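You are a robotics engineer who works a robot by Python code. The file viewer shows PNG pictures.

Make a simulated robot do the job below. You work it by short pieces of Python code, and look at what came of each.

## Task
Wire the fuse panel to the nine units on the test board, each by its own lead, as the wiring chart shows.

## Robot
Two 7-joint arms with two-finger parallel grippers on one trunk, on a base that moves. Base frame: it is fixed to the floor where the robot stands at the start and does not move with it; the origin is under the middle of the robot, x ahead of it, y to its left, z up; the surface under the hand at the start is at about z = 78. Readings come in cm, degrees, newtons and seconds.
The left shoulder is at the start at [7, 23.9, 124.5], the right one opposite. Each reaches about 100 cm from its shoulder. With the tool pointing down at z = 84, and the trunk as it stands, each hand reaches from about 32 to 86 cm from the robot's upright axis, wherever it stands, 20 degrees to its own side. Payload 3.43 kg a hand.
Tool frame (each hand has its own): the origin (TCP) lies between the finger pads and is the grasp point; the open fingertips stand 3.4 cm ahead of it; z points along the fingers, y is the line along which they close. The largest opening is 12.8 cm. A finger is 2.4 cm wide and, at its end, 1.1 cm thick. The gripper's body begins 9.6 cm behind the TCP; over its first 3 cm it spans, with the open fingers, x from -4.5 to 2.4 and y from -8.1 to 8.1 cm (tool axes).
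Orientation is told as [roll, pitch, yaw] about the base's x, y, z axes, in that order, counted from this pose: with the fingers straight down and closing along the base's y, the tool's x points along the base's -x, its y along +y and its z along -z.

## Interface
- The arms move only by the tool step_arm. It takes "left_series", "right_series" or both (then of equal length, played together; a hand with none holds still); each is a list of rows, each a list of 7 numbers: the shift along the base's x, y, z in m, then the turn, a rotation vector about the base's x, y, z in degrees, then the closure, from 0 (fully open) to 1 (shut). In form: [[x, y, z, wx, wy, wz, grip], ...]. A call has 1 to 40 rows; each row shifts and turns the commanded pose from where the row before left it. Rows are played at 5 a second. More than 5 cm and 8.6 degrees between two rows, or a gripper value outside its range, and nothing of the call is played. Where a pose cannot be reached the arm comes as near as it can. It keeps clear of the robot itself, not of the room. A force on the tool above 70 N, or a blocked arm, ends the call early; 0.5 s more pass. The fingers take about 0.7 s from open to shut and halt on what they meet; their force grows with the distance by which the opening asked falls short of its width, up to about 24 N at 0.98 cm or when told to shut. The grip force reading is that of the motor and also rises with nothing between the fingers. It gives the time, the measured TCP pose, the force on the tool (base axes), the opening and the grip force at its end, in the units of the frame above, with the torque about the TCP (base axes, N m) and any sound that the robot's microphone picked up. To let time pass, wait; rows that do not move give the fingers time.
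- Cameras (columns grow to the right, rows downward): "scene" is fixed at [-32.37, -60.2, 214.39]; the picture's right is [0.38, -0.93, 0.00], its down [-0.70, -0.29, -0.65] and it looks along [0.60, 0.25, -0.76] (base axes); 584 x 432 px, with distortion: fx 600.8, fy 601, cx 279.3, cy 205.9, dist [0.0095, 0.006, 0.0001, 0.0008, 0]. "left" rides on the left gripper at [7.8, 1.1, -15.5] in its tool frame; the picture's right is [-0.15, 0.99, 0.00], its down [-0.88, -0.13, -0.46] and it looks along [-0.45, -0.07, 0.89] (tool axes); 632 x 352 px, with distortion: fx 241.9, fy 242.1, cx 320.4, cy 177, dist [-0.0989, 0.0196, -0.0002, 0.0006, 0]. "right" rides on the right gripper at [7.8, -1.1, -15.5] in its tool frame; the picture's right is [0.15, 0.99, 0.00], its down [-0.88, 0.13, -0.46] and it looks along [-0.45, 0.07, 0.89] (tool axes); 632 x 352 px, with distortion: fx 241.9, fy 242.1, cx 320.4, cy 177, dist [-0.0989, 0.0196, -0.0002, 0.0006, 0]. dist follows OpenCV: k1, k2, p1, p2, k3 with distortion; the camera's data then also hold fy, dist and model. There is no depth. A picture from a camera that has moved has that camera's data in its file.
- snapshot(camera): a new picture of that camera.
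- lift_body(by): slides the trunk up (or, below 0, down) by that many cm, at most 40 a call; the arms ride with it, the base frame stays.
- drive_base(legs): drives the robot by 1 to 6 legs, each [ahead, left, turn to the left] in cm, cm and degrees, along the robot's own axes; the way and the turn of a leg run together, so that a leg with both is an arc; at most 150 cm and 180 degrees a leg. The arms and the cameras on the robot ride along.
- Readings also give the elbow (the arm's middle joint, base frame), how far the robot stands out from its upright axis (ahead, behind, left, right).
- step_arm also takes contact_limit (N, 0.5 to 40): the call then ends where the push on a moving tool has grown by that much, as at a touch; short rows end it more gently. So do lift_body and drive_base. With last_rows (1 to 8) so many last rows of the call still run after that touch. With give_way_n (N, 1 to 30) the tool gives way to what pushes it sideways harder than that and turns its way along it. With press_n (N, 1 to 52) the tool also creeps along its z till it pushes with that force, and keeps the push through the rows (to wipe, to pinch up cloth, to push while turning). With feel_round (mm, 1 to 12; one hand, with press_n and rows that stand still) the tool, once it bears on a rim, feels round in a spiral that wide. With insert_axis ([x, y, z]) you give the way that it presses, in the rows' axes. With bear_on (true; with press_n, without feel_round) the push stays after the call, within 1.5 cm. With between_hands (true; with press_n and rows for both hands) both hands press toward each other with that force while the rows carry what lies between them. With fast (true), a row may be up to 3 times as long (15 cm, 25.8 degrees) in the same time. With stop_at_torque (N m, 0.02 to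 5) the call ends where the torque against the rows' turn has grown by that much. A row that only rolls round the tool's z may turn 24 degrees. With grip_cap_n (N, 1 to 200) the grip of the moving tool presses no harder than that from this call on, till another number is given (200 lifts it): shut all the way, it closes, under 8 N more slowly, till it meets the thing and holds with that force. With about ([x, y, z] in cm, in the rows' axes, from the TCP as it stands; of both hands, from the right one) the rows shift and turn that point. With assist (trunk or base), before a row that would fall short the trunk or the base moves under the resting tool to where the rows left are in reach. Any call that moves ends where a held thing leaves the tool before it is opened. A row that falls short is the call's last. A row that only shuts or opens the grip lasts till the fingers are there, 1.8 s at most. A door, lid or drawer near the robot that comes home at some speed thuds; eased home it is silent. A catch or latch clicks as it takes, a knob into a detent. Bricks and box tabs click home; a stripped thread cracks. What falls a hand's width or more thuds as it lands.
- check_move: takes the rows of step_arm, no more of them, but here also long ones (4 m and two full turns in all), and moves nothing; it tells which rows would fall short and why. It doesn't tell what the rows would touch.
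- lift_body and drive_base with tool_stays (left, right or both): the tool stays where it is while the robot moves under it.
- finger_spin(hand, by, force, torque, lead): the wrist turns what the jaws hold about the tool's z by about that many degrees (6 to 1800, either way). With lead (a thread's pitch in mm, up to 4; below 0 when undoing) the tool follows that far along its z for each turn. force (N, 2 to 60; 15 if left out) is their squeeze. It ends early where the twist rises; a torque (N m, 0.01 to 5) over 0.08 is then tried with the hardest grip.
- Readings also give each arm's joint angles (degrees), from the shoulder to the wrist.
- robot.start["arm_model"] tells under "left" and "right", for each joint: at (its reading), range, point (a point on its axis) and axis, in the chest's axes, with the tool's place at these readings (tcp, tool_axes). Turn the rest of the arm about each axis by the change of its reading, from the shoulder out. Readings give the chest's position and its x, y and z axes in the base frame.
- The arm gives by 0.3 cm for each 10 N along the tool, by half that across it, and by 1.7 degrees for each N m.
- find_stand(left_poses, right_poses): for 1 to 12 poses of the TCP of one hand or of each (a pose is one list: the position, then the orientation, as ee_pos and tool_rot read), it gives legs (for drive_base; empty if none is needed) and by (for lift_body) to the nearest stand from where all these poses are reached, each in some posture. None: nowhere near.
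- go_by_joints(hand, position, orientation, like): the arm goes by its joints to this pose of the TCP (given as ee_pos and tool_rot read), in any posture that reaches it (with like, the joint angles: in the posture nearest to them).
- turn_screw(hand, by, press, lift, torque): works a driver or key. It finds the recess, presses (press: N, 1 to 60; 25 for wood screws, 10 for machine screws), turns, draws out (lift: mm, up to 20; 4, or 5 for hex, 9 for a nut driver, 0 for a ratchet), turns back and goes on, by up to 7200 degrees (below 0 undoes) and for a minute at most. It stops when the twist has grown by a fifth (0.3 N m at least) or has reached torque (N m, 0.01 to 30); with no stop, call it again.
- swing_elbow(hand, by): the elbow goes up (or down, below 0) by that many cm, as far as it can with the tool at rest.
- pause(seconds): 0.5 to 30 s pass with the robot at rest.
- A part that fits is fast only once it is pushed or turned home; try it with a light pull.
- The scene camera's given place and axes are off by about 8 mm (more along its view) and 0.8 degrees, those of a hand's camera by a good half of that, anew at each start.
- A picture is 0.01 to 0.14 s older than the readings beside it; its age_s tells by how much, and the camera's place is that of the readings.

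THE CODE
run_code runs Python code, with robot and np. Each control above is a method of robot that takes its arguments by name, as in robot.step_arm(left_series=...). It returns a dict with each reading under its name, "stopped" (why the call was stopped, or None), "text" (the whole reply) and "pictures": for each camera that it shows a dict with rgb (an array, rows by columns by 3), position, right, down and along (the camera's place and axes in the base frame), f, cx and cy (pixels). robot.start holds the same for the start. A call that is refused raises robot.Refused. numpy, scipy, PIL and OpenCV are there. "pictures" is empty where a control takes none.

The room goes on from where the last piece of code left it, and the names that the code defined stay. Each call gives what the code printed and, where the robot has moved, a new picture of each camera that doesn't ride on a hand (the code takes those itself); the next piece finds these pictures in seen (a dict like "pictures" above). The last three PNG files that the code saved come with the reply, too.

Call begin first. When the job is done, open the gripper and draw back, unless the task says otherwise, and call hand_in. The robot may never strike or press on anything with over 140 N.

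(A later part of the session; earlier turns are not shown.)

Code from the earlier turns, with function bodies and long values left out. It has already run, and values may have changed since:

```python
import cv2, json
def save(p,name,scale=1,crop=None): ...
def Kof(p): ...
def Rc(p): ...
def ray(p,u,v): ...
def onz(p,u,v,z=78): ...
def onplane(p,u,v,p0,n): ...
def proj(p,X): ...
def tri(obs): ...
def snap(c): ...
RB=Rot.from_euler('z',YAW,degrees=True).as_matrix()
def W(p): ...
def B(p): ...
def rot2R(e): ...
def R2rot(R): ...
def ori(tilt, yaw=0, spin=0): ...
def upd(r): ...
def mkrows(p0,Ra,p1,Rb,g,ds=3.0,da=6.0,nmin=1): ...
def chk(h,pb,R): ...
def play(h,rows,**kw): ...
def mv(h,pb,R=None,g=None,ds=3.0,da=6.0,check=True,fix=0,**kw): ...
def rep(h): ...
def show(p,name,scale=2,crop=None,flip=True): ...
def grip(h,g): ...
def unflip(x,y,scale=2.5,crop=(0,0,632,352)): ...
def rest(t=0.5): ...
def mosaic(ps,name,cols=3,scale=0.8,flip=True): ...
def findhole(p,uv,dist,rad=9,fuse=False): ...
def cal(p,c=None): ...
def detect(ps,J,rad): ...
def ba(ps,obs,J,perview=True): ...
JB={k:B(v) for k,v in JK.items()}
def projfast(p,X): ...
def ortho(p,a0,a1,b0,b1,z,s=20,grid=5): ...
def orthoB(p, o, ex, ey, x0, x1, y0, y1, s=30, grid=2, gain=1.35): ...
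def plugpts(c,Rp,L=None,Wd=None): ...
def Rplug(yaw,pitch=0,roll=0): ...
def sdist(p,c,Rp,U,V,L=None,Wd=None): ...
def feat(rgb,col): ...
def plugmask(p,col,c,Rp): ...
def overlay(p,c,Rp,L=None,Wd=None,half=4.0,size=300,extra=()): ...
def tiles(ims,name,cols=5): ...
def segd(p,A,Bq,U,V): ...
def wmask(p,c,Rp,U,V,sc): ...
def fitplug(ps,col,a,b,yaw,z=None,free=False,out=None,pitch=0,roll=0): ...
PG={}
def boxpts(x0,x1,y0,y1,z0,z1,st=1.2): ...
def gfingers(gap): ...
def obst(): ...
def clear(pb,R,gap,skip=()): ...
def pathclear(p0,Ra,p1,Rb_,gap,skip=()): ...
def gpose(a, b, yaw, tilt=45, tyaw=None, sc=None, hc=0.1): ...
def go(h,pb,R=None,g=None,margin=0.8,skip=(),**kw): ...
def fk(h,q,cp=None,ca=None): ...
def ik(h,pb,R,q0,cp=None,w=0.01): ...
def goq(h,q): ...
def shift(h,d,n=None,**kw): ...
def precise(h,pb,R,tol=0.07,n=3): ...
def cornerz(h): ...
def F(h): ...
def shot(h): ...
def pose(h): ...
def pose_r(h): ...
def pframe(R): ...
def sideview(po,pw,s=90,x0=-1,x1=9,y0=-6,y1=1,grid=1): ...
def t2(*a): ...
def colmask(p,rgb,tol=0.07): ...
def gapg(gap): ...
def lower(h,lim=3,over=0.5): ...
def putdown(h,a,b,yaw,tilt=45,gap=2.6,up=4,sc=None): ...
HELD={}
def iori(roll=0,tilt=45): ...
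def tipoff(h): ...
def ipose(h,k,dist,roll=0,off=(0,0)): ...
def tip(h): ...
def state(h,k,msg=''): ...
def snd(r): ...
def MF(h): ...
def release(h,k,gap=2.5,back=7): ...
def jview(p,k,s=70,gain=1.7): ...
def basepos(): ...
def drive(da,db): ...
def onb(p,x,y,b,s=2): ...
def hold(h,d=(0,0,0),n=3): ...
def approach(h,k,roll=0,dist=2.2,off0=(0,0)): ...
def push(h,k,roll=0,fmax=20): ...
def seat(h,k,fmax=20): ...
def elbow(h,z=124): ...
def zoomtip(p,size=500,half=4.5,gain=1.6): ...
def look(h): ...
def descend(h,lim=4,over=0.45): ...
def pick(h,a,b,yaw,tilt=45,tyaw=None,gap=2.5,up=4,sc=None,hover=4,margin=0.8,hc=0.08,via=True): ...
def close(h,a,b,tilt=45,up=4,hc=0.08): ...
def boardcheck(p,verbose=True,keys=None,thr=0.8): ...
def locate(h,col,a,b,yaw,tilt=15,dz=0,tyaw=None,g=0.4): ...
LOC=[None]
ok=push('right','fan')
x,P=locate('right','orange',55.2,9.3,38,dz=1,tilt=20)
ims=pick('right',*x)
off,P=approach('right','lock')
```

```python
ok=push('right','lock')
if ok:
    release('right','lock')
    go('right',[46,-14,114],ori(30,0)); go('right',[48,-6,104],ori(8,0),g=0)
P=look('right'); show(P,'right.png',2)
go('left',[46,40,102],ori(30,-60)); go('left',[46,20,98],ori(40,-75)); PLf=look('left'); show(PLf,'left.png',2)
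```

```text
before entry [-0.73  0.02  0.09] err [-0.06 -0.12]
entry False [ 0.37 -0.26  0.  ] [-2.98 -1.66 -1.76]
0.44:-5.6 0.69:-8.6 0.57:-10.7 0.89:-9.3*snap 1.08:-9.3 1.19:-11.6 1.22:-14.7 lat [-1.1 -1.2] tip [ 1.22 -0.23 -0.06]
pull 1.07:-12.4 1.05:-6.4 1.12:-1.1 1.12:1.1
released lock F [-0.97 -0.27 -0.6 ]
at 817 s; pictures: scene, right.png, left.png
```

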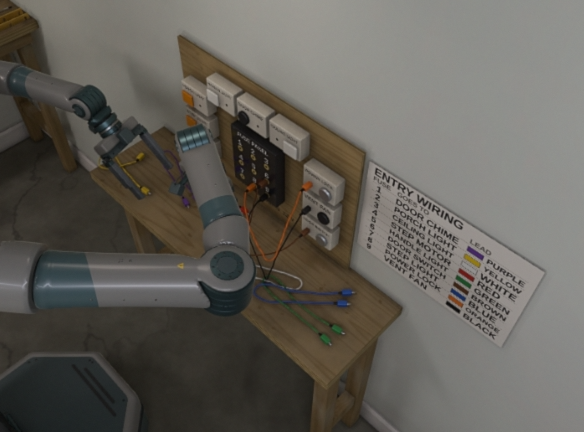

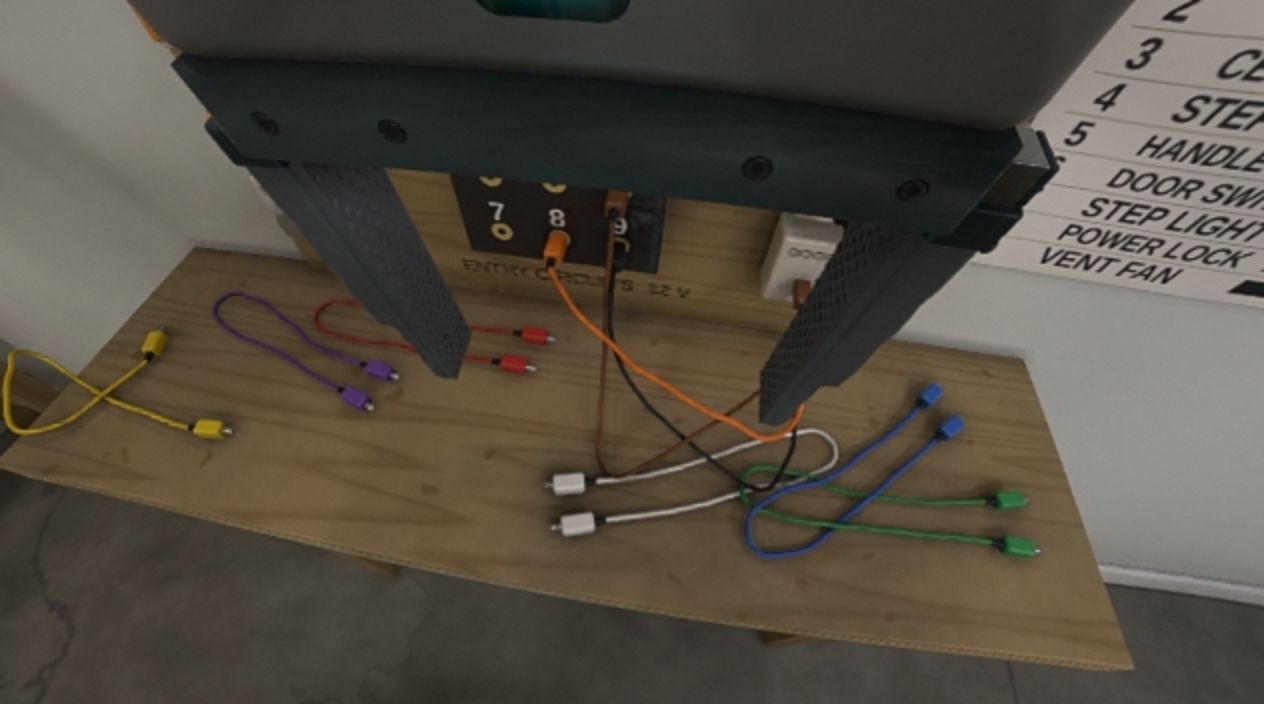

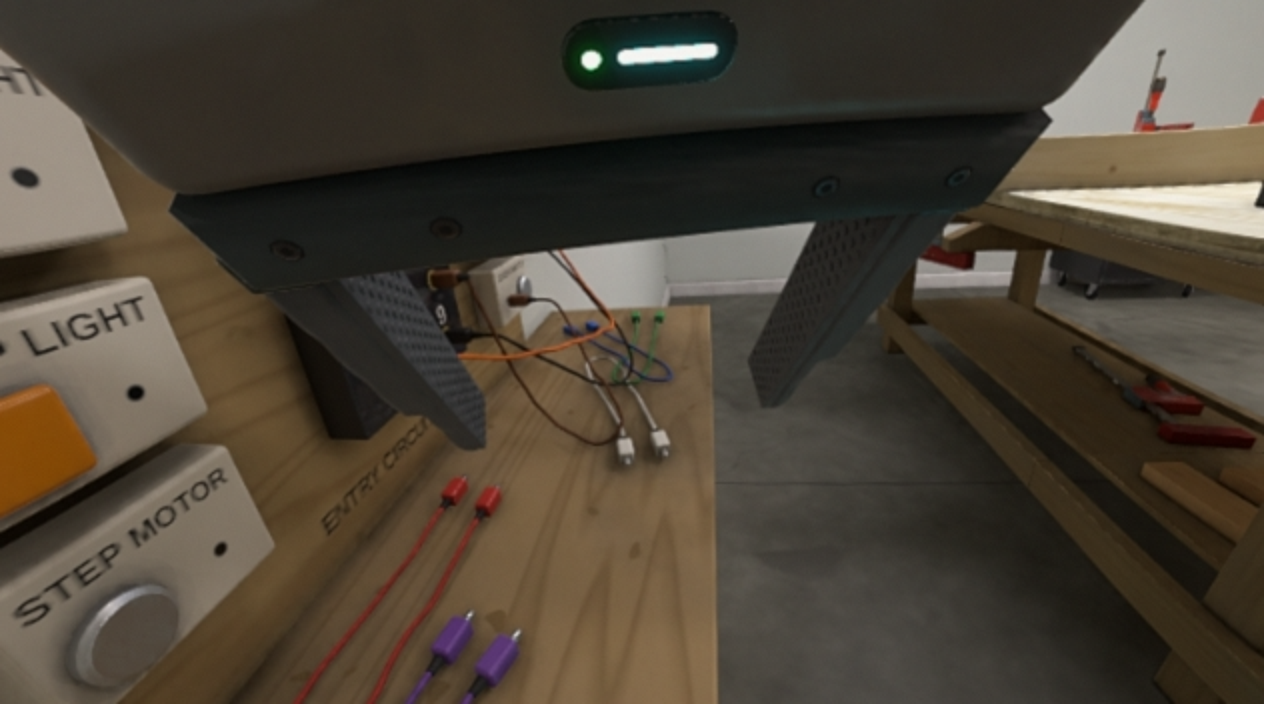

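```python
go('left',[46,44,104],ori(25,-50))
go('right',[46,2,94],ori(5,60),g=0.5)
P=look('right'); o=[]; w1=fitplug([P],'white',*PG['W1'],out=o); w2=fitplug([P],'white',*PG['W2'],out=o); print(w1,w2,PG['W1'],PG['W2'])
x=(w1+PG['W1'])/2
go('right',[47.5,-3,90],ori(5,x[2]),g=gapg(2.2)); rep('right')
ims=pick('right',x[0]-0.1,x[1],x[2],tilt=5,gap=2.2,up=1.5); tiles(ims+[cv2.resize(i,(330,330)) for i in o],'o1.png')
go('right',[48,12,84],ori(5,90),ds=1.2,contact_limit=4)
putdown('right',49,19,50,tilt=5,gap=2.3,up=5)
go('right',[48,4,96],ori(5,20),g=0.2); P=look('right'); save(ortho(P,40,68,-30,28,78.7,24),'o2.png')
```

```text
[ 47.65  -3.36 107.16] [ 50.88  -1.98 104.4 ] [ 47.73  -3.65 106.84] [ 50.99  -2.27 101.58]
right pos [47.52 -3.24 90.02] z [-0.03  0.08 -1.  ] y [-0.96 -0.29  0.  ] F [0.37 0.15 0.6 ] gap 2.22 gf 0.0 J [73.1, 41.7, -91.7, 99.6, 78.9, -76.1, -48.4] elb [ 28.33 -31.79 121.01]
touch True 78.09 xy err [ 0.08 -0.11]
gap 1.32 plug centre in hand [-0.1   0.25 -2.89] corner 78.12
gap after lift 1.32 F [ 0.76 -0.56 -0.4 ]
touch True 78.07
at 850 s; pictures: scene, o1.png, o2.png
```

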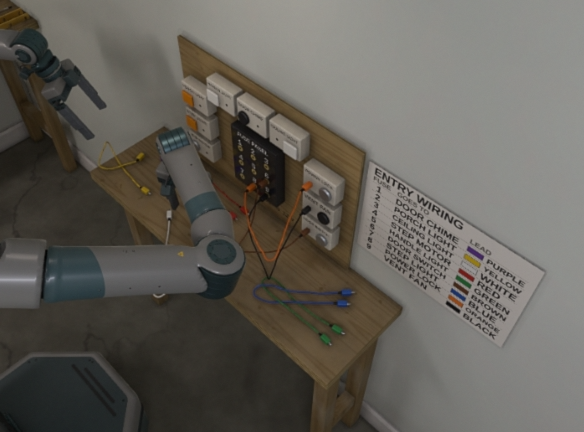

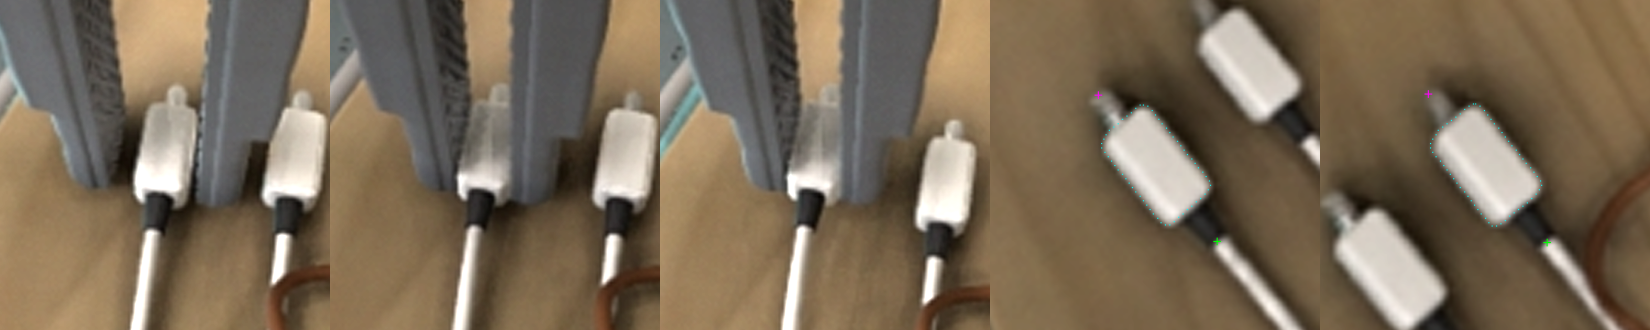

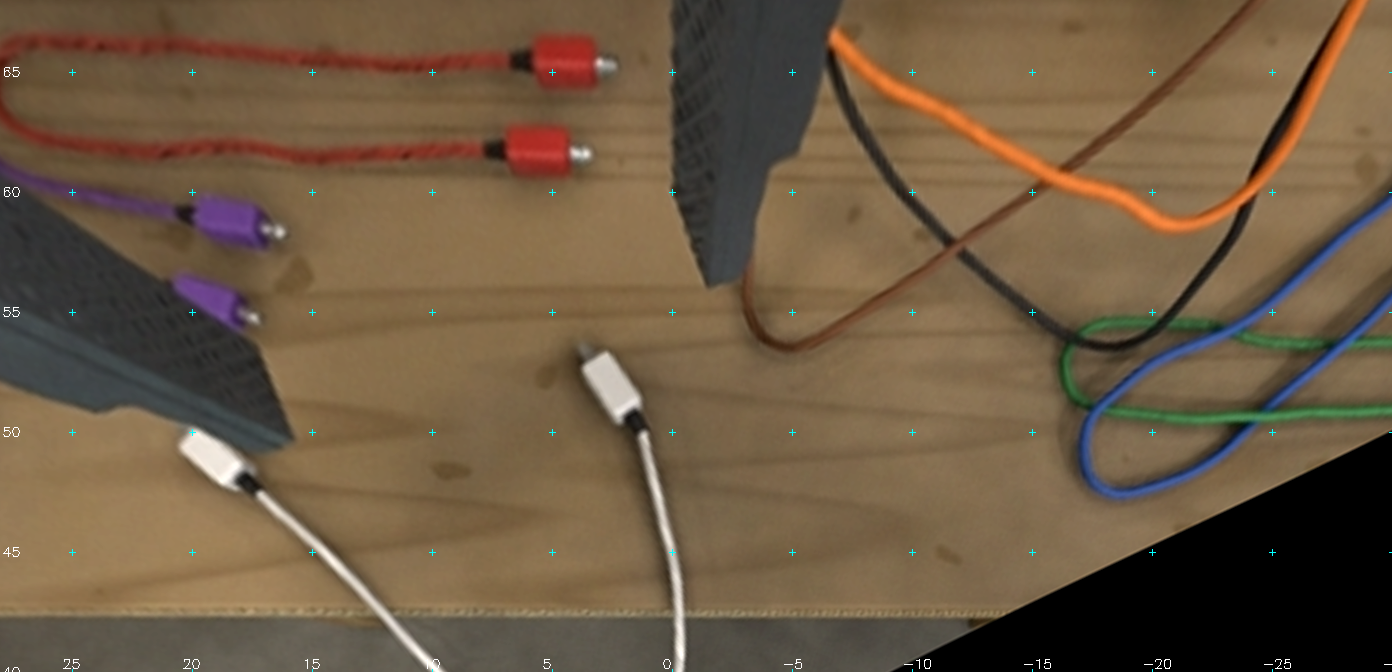

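```python
x,P=locate('right','white',48.8,19.2,52)
go('right',[x[0]-2,x[1]-2.5,89],ori(45,x[2]))
ims=pick('right',*x); tiles(ims+LOC,'o1.png')
go('right',[53,20,94],ori(45,25),ds=1.5,da=4)
go('right',[54,12,108],ori(45,0),ds=1.5,da=4); elbow('right',126)
go('right',[56,-2,107],ori(45,0),ds=1.5)
off,P=approach('right','3'); show(P,'right.png',2); rep('right')
show(look('left'),'left.png',1.5)
```

```text
located [48.97 19.05 49.07]
touch True 78.01 xy err [ 0.01 -0.15]
gap 1.31 plug centre in hand [ 2.5  -0.05 -2.72] corner 78.22
gap after lift 1.31 F [ 0.24  0.2  -0.3 ]
jack offsets 1(-0.23,0.11) 4(-0.22,0.14) 5(-0.19,0.14) 7(-0.22,0.18) porch(-0.33,0.08) steplight(-0.33,0.14) motor(-0.33,0.20)
offset [-0.22  0.14] tip [-2.12 -0.07 -0.03]
right pos [ 60.45  -3.52 104.1 ] z [ 0.7  -0.   -0.71] y [0.01 1.   0.  ] F [0.28 0.11 0.3 ] gap 1.31 gf 24.4 J [80.8, 44.0, -92.9, 111.9, 36.2, -70.6, 79.1] elb [ 28.03 -33.35 125.29]
at 879 s; pictures: scene, o1.png, right.png, left.png
```

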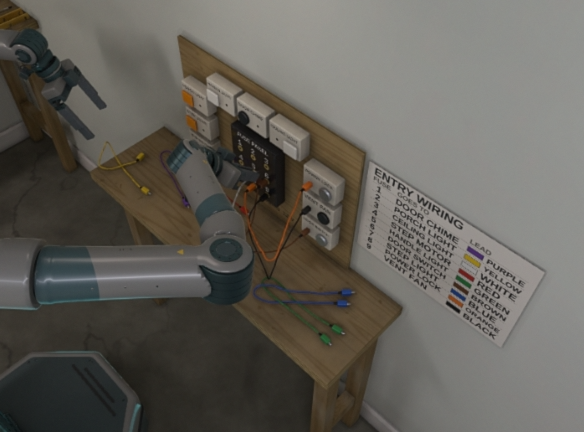

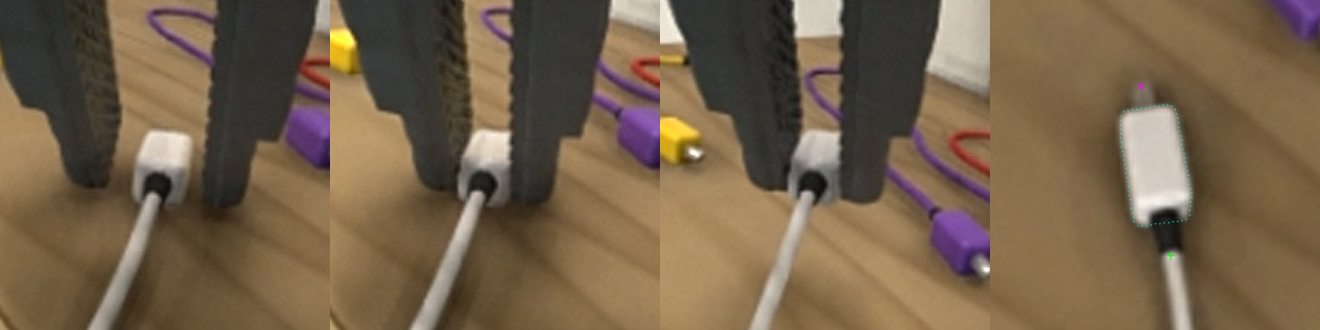

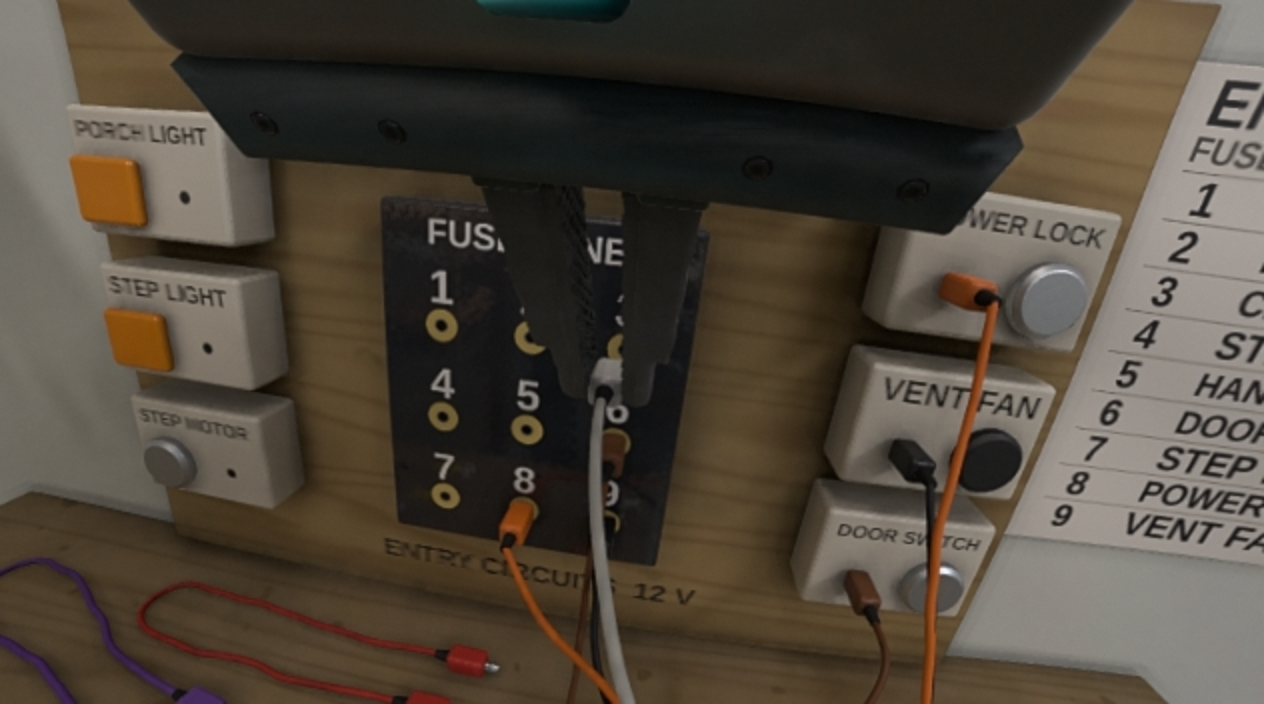

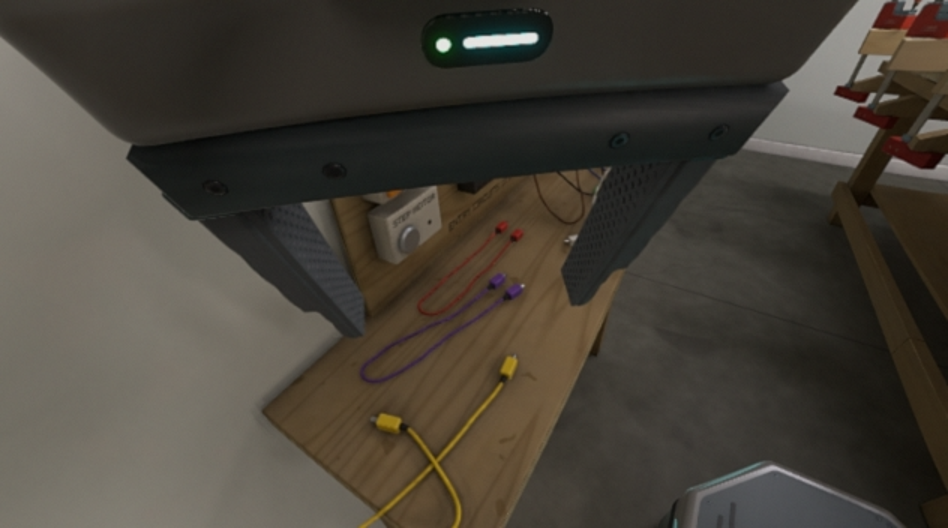

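```python
ok=push('right','3')
if ok:
    release('right','3')
    go('right',[46,-6,114],ori(30,0))
go('left',[46,24,98],ori(35,-65)); PLf=look('left'); show(PLf,'left.png',2); save(ortho(PLf,38,68,-14,24,78.7,24),'o2.png')
```

```text
before entry [-0.63 -0.13  0.25] err [ 0.05 -0.12]
entry False [ 0.21 -0.12 -0.01] [-2.22 -1.08 -2.15]
0.51:-3.7 0.63:-6.3 0.63:-10.3 0.68:-12.0 1.02:-9.3*snap 1.03:-9.8 1.11:-15.0 lat [-0.83 -1.05] tip [ 1.11 -0.12  0.03]
pull 1.25:-11.8 1.06:-5.8 1.08:-1.8 1.08:0.1 0.98:2.7
released 3 F [1.32 0.2  0.  ]
at 904 s; pictures: scene, left.png, o2.png
```

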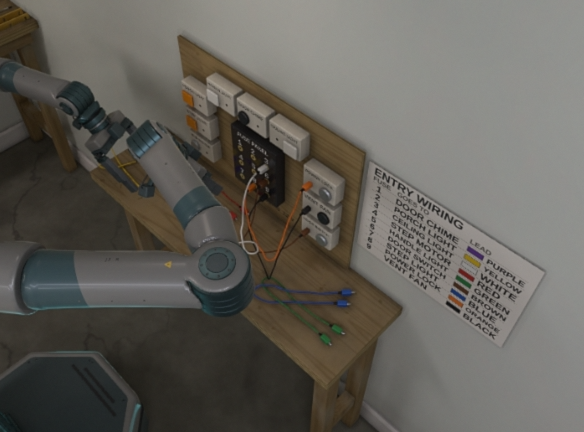

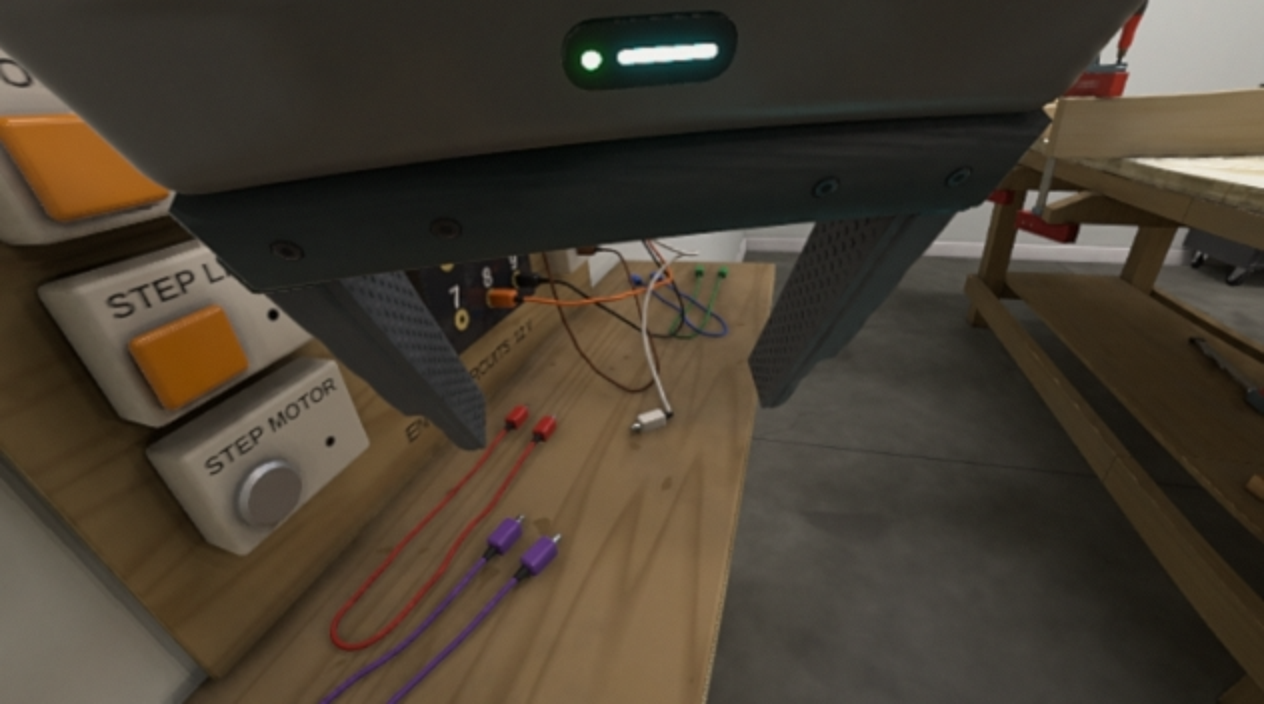

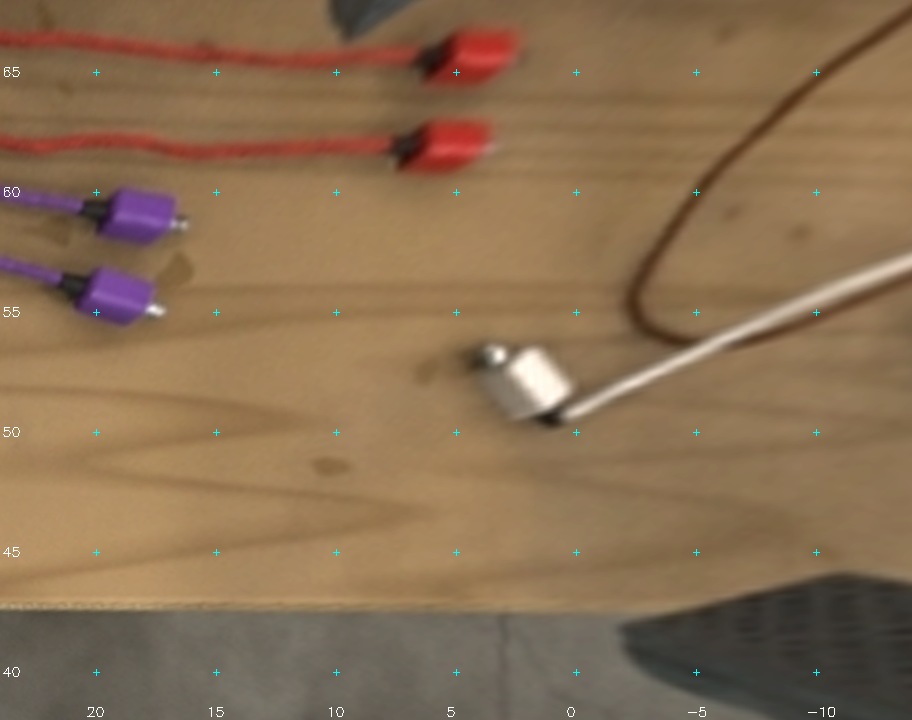

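```python
xl=fitplug([PLf],'white',52,2.2,30); print(xl)
go('left',[46,34,100],ori(35,-65))
go('right',[42,4,104],ori(30,5),g=0.4); go('right',[45,5,92],ori(30,10))
P=look('right'); show(P,'right.png',2); print(fitplug([P],'white',*xl))
PLf=look('left'); show(PLf,'left.png',2)
```

```text
[52.07  1.94 43.15]
[52.2   2.27 40.55]
at 910 s; pictures: scene, right.png, left.png
```

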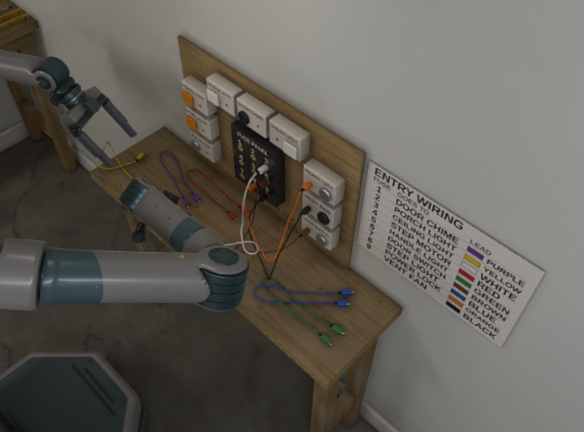

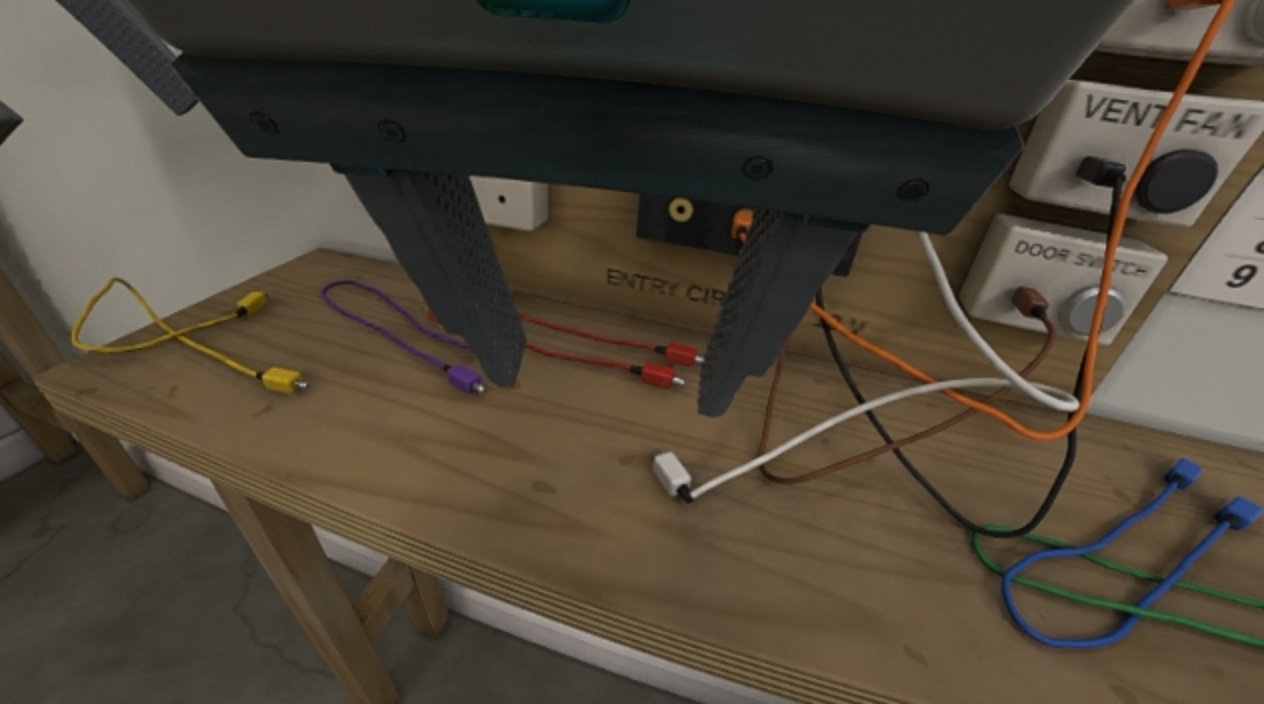

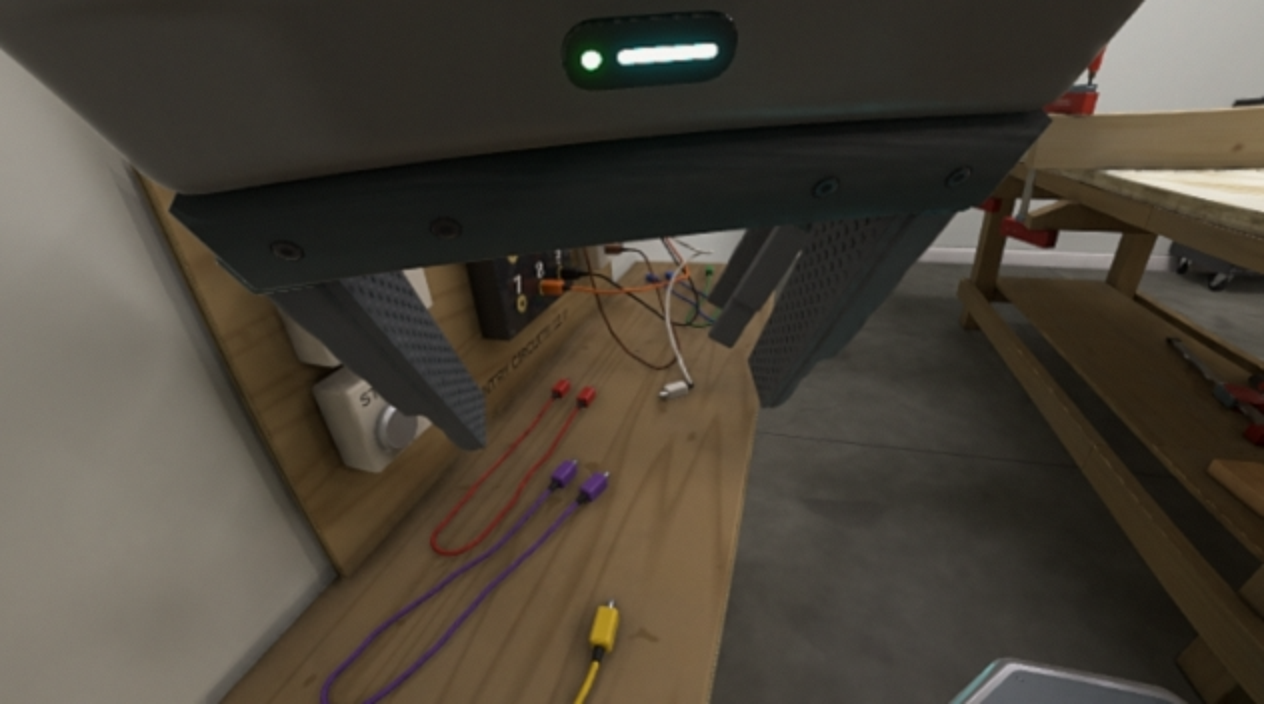

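```python
go('right',[46,2,88],ori(45,25),g=gapg(2.6))
ims=pick('right',52.17,2.15,41,tyaw=31,gap=2.6,hover=3,up=3); tiles(ims,'o1.png')
go('right',[47,6,96],ori(45,10),ds=1.5,da=4)
go('right',[47,6,116],ori(45,0),ds=1.5,da=4); elbow('right',132)
go('right',[54,-6,118],ori(45,0),ds=1.5)
off,P=approach('right','ceiling'); show(P,'right.png',2); rep('right')
```

```text
touch True 78.16 xy err [-0.01  0.07]
gap 1.28 plug centre in hand [ 2.44 -0.21 -2.52] corner 78.04
gap after lift 1.28 F [ 0.18 -0.47  0.  ]
jack offsets 1(-0.04,-0.03) 4(-0.05,-0.03) 5(-0.06,-0.02) 7(-0.06,-0.04) porch(-0.01,-0.05) steplight(-0.02,-0.07) motor(-0.03,-0.08) chime(-0.03,-0.02) handle(-0.01,-0.03) 2(-0.05,-0.02)
offset [-0.05 -0.03] tip [-2.15 -0.04 -0.01]
right pos [ 60.45  -7.58 116.57] z [ 0.71 -0.   -0.7 ] y [0.01 1.   0.  ] F [ 0.07 -0.19 -0.7 ] gap 1.28 gf 24.3 J [86.0, 49.2, -80.4, 113.8, 49.0, -77.4, 66.7] elb [ 25.72 -36.06 129.07]
at 935 s; pictures: scene, o1.png, right.png
```

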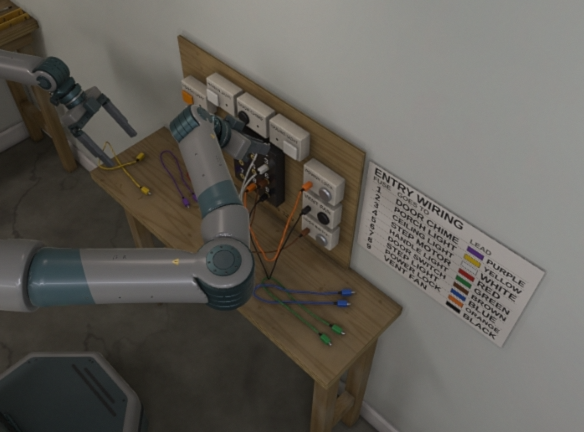

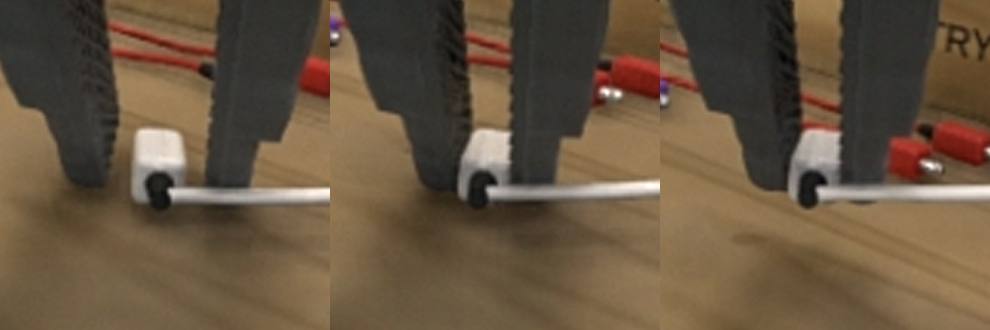

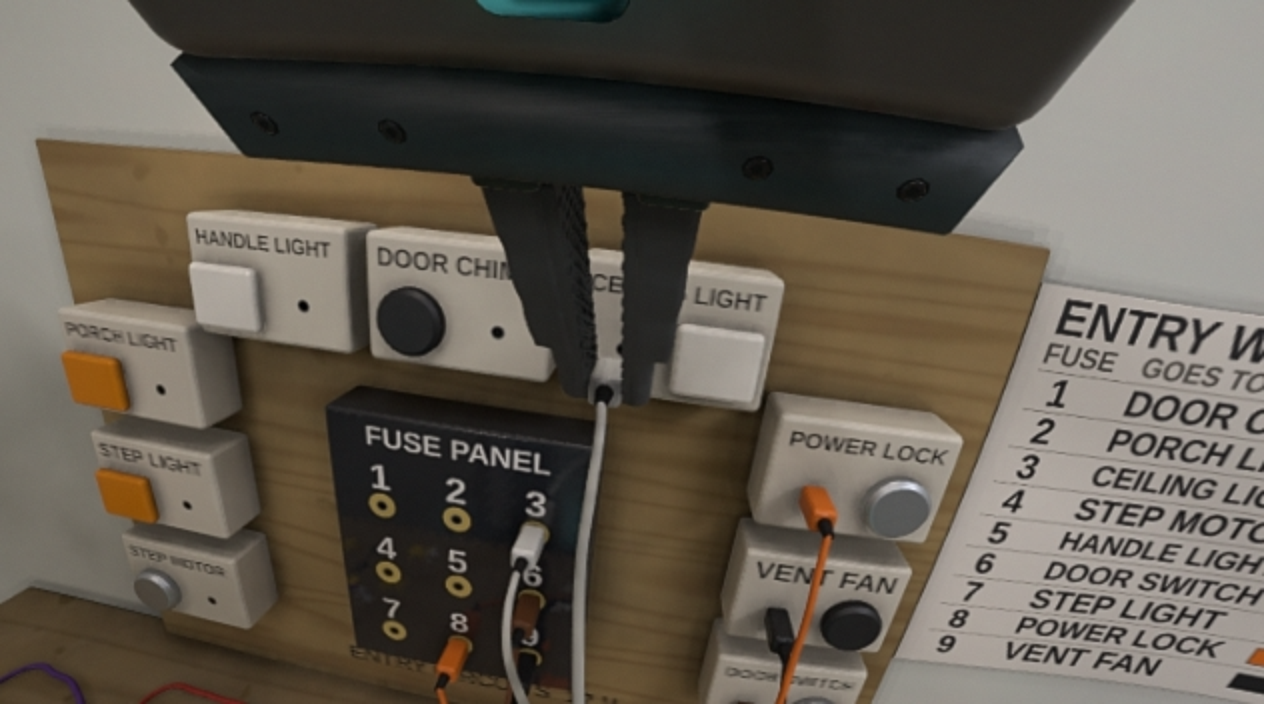

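```python
def ona(p,x,y,a,s=2): return B(onplane(p,*unflip(x,y,s),W([a,0,0]),RB[:,0]))
e1,e2=ona(P,671,360,67.3),ona(P,676,360,66.0); print(e1-JB['ceiling'],e2-JB['ceiling'])
HELD['right'][2]=-2.6
if max(e1[1],e2[1])-JB['ceiling'][1]<-2.3:
    ok=push('right','ceiling')
    if ok:
        release('right','ceiling',gap=2.0)
        go('right',[44,-10,124],ori(35,0))
PLf=look('left'); show(PLf,'left.png',2)
```

```text
[ 0.   -2.6  -0.23] [-1.3  -2.78  0.24]
before entry [-0.66 -0.04  0.02] err [-0.01  0.08]
entry False [ 0.25 -0.22 -0.06] [-2.24 -1.61 -1.92]
0.43:-4.9 0.65:-7.6 0.75:-10.2 0.79:-11.5 1.08:-8.6*snap 1.14:-9.6 1.17:-12.7 lat [-1.61 -0.66] tip [ 1.17 -0.33  0.04]
pull 1.16:-10.5 1.22:-3.8 1.11:2.3
released ceiling F [-0.85 -0.01  0.6 ]
at 957 s; pictures: scene, left.png
```

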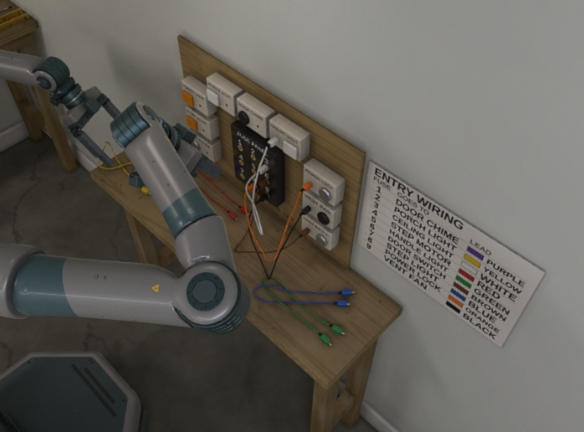

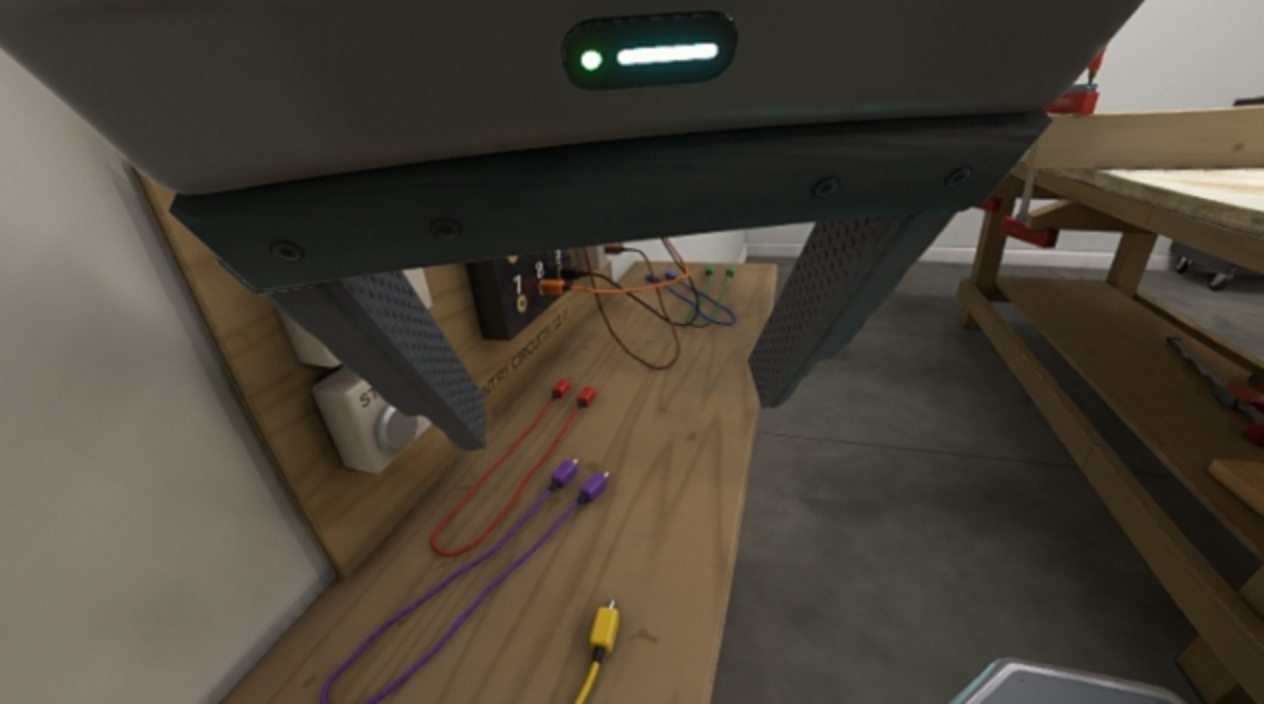

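```python
go('right',[42,-22,116],ori(30,0)); elbow('left',126)
x1,P=locate('left','purple',55.6,19.4,-110,tyaw=-50,tilt=15); x2=fitplug([P],'purple',*PG['P2']); print(x2)
go('left',[54.5,23,89],ori(45,-98))
ims=pick('left',*x1,tyaw=-102,gap=2.3,up=3)
go('left',[55.5,30,85],ori(45,-85),ds=1.2)
putdown('left',56.5,32,-75,sc=-0.9,up=5)
go('left',[56,24,90],ori(45,-76))
ims2=pick('left',*x2,tyaw=-78,gap=2.8,up=3); tiles(ims+ims2,'o1.png',6)
go('left',[57,28,85.5],ori(45,-65),ds=1.2)
putdown('left',62,33,-55,sc=-0.9,up=5)
go('left',[52,30,98],ori(8,-20),g=0.1)
PLf=look('left'); save(ortho(PLf,38,72,0,55,78.7,24),'o2.png')
```

```text
located [  55.68   19.11 -107.46]
[ 59.03  18.18 -99.  ]
Traceback (most recent call last):
  File "code79", line 5, in <module>
    ims=pick('left',*x1,tyaw=-102,gap=2.3,up=3)
  File "code60", line 14, in pick
    if via: go(h,pb+[0,0,hover],R,margin=margin)
            ~~^^^^^^^^^^^^^^^^^^^^^^^^^^^^^^^^^^
  File "code18", line 43, in go
    if c[0]<margin: raise RuntimeError('clearance %s'%(c,))
                    ^^^^^^^^^^^^^^^^^^^^^^^^^^^^^^^^^^^^^^^
RuntimeError: clearance (0.14, 'body:Lkn')
at 966 s; pictures: scene
```

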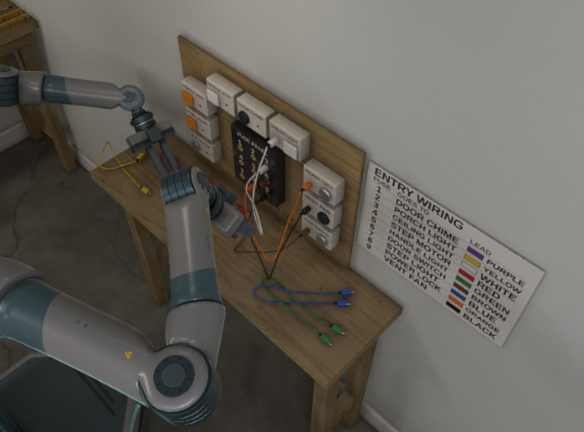

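```python
for ty in(-90,-85): 
    pb,R=gpose(*x1,45,ty); print(ty,clear(pb,R,2.6,('ftable',)))
for ty in(-78,-70): 
    pb,R=gpose(*x2,45,ty); print(ty,clear(pb,R,2.8,('ftable',)))
ims=pick('left',x1[0]-0.1,x1[1]+0.15,x1[2],tyaw=-88,gap=2.6,up=3)
go('left',[55.5,30,85],ori(45,-80),ds=1.2)
putdown('left',56.5,32,-75,sc=-0.9,up=5)
go('left',[56,24,90],ori(45,-72))
ims2=pick('left',x2[0],x2[1]+0.1,x2[2],tyaw=-72,gap=2.9,up=3); tiles(ims+ims2,'o1.png',6)
go('left',[57,28,85.5],ori(45,-62),ds=1.2)
putdown('left',62,34,-50,sc=-0.9,up=5)
go('left',[52,30,98],ori(8,-20),g=0.1)
PLf=look('left'); save(ortho(PLf,38,72,0,55,78.7,24),'o2.png')
```

```text
-90 (2.72, 'body:Lkn')
-85 (3.38, 'body:Lkn')
-78 (1.03, 'body:Lkn')
-70 (2.28, 'body:Lkn')
touch True 78.09 xy err [0.06 0.06]
gap 1.3 plug centre in hand [ 2.46 -0.03 -2.62] corner 78.11
gap after lift 1.3 F [-0.21 -0.3  -0.3 ]
touch True 78.06
touch True 77.93 xy err [0.04 0.  ]
gap 1.28 plug centre in hand [ 2.4   0.01 -2.49] corner 77.96
gap after lift 1.28 F [-0.18  0.47  0.4 ]
touch True 78.11
at 1009 s; pictures: scene, o1.png, o2.png
```

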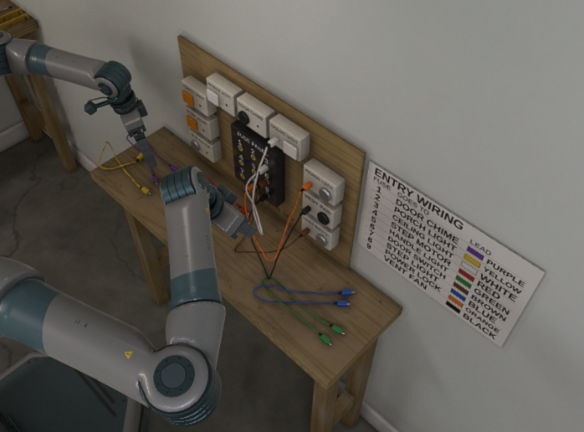

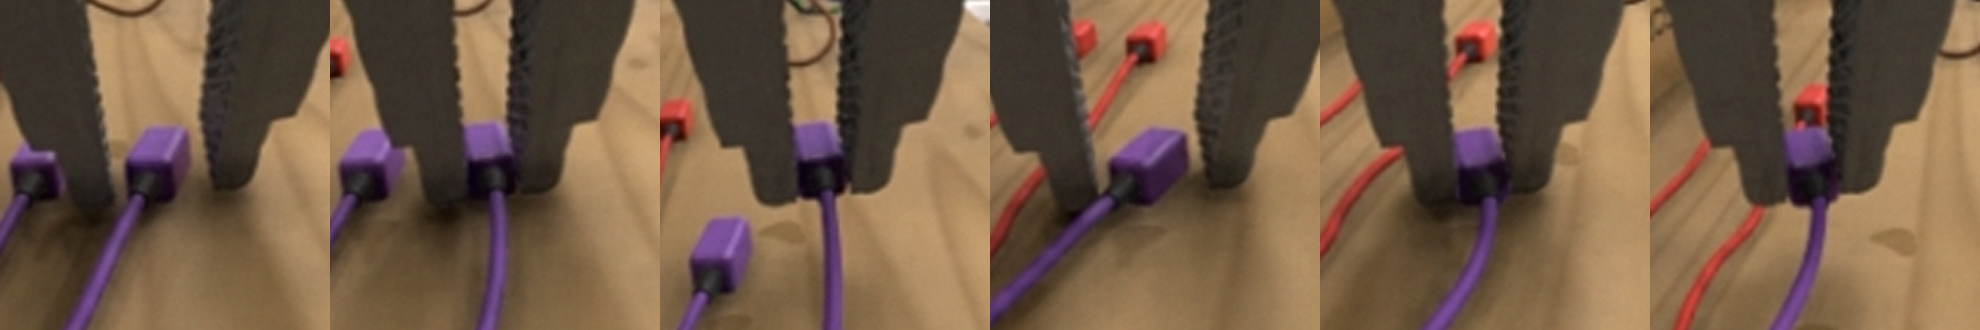

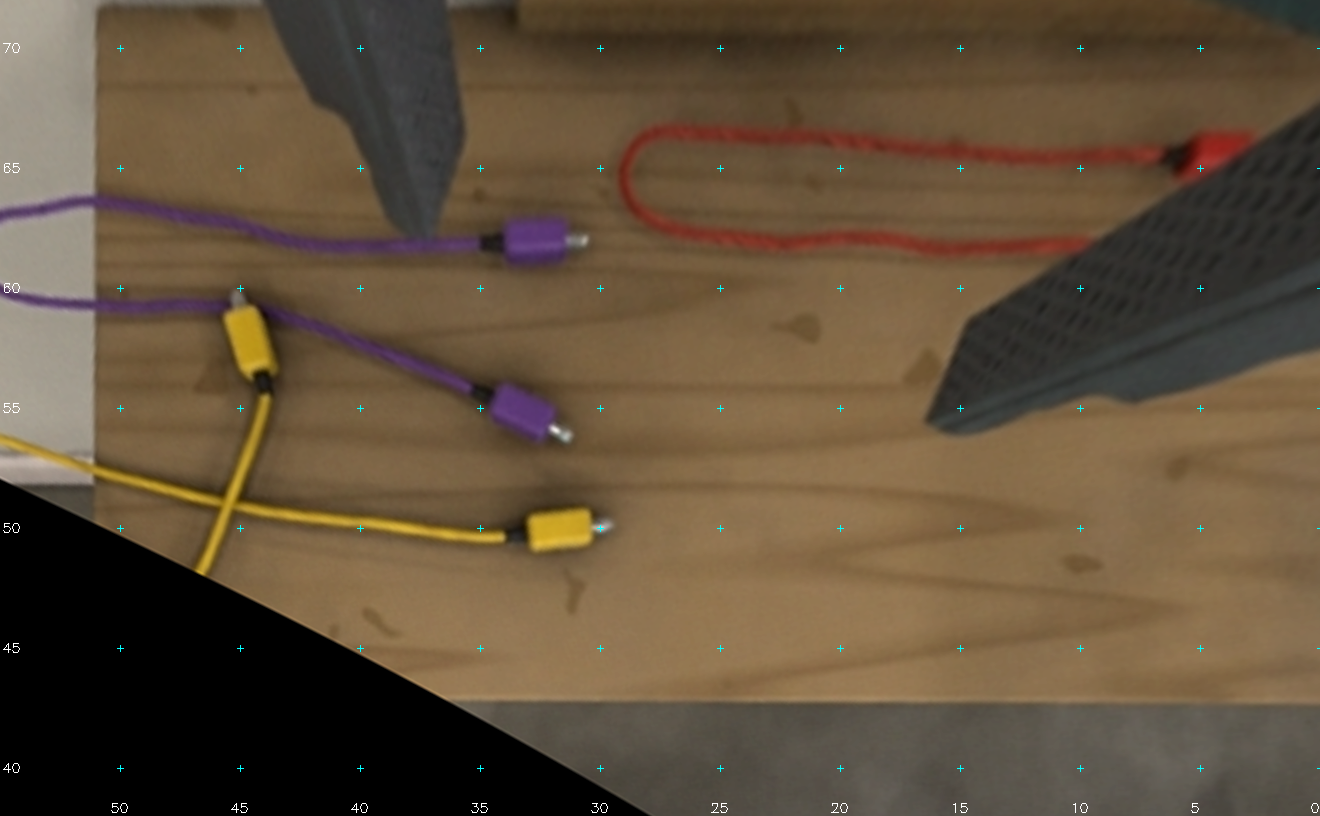

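```python
go('left',[54,12,96],ori(25,-30),g=0.4); go('left',[57,9,90],ori(28,-45))
P=look('left'); o=[]; r1=fitplug([P],'red',*PG['R1'],out=o); r2=fitplug([P],'red',*PG['R2'],out=o); print(r1,r2,PG['R1'],PG['R2'])
for ty in(-75,-70,-65): 
    pb,R=gpose(*r1,45,ty); print(ty,clear(pb,R,2.8,('ftable',)),clear(pb+[0,0,3],R,2.8))
for ty in(-62,-58,-54,-50): 
    pb,R=gpose(*r2,45,ty); print(ty,clear(pb,R,3.2,('ftable',)),clear(pb+[0,0,2],R,3.2))
x=(r1+PG['R1'])/2
go('left',[58,10,87],ori(45,-68),g=gapg(2.7))
ims=pick('left',*x,tyaw=-70,gap=2.7,up=2,hover=3); tiles(ims+[cv2.resize(i,(330,330)) for i in o],'o1.png')
go('left',[54,9,86],ori(45,-40),ds=1.2,da=4)
go('left',[49,7,86],ori(45,10),ds=1.2,da=4)
putdown('left',51,6,10,sc=-0.9,up=5)
go('left',[50,16,96],ori(15,-20),g=0.1)
PLf=look('left'); save(ortho(PLf,38,72,-8,40,78.7,24),'o2.png')
```

```text
[ 61.89   5.54 -88.81] [ 65.59   4.44 -88.48] [ 61.8    5.58 -93.32] [ 65.51   4.46 -92.41]
-75 (1.42, 'body:Lun') (1.42, 'body:Lun')
-70 (2.34, 'body:Lun') (2.34, 'body:Lun')
-65 (3.19, 'body:Lun') (3.1, 'fing:table')
-62 (0.92, 'body:Lun') (0.42, 'fing:panel')
-58 (1.53, 'fing:panel') (0.61, 'fing:panel')
-54 (1.91, 'fing:panel') (0.88, 'fing:panel')
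-50 (2.23, 'fing:panel') (1.18, 'fing:panel')
touch True 77.92 xy err [-0.09 -0.  ]
gap 1.3 plug centre in hand [ 2.41  0.06 -2.7 ] corner 78.17
gap after lift 1.3 F [-0.47 -0.18 -0.1 ]
touch True 78.21
at 1041 s; pictures: scene, o1.png, o2.png
```

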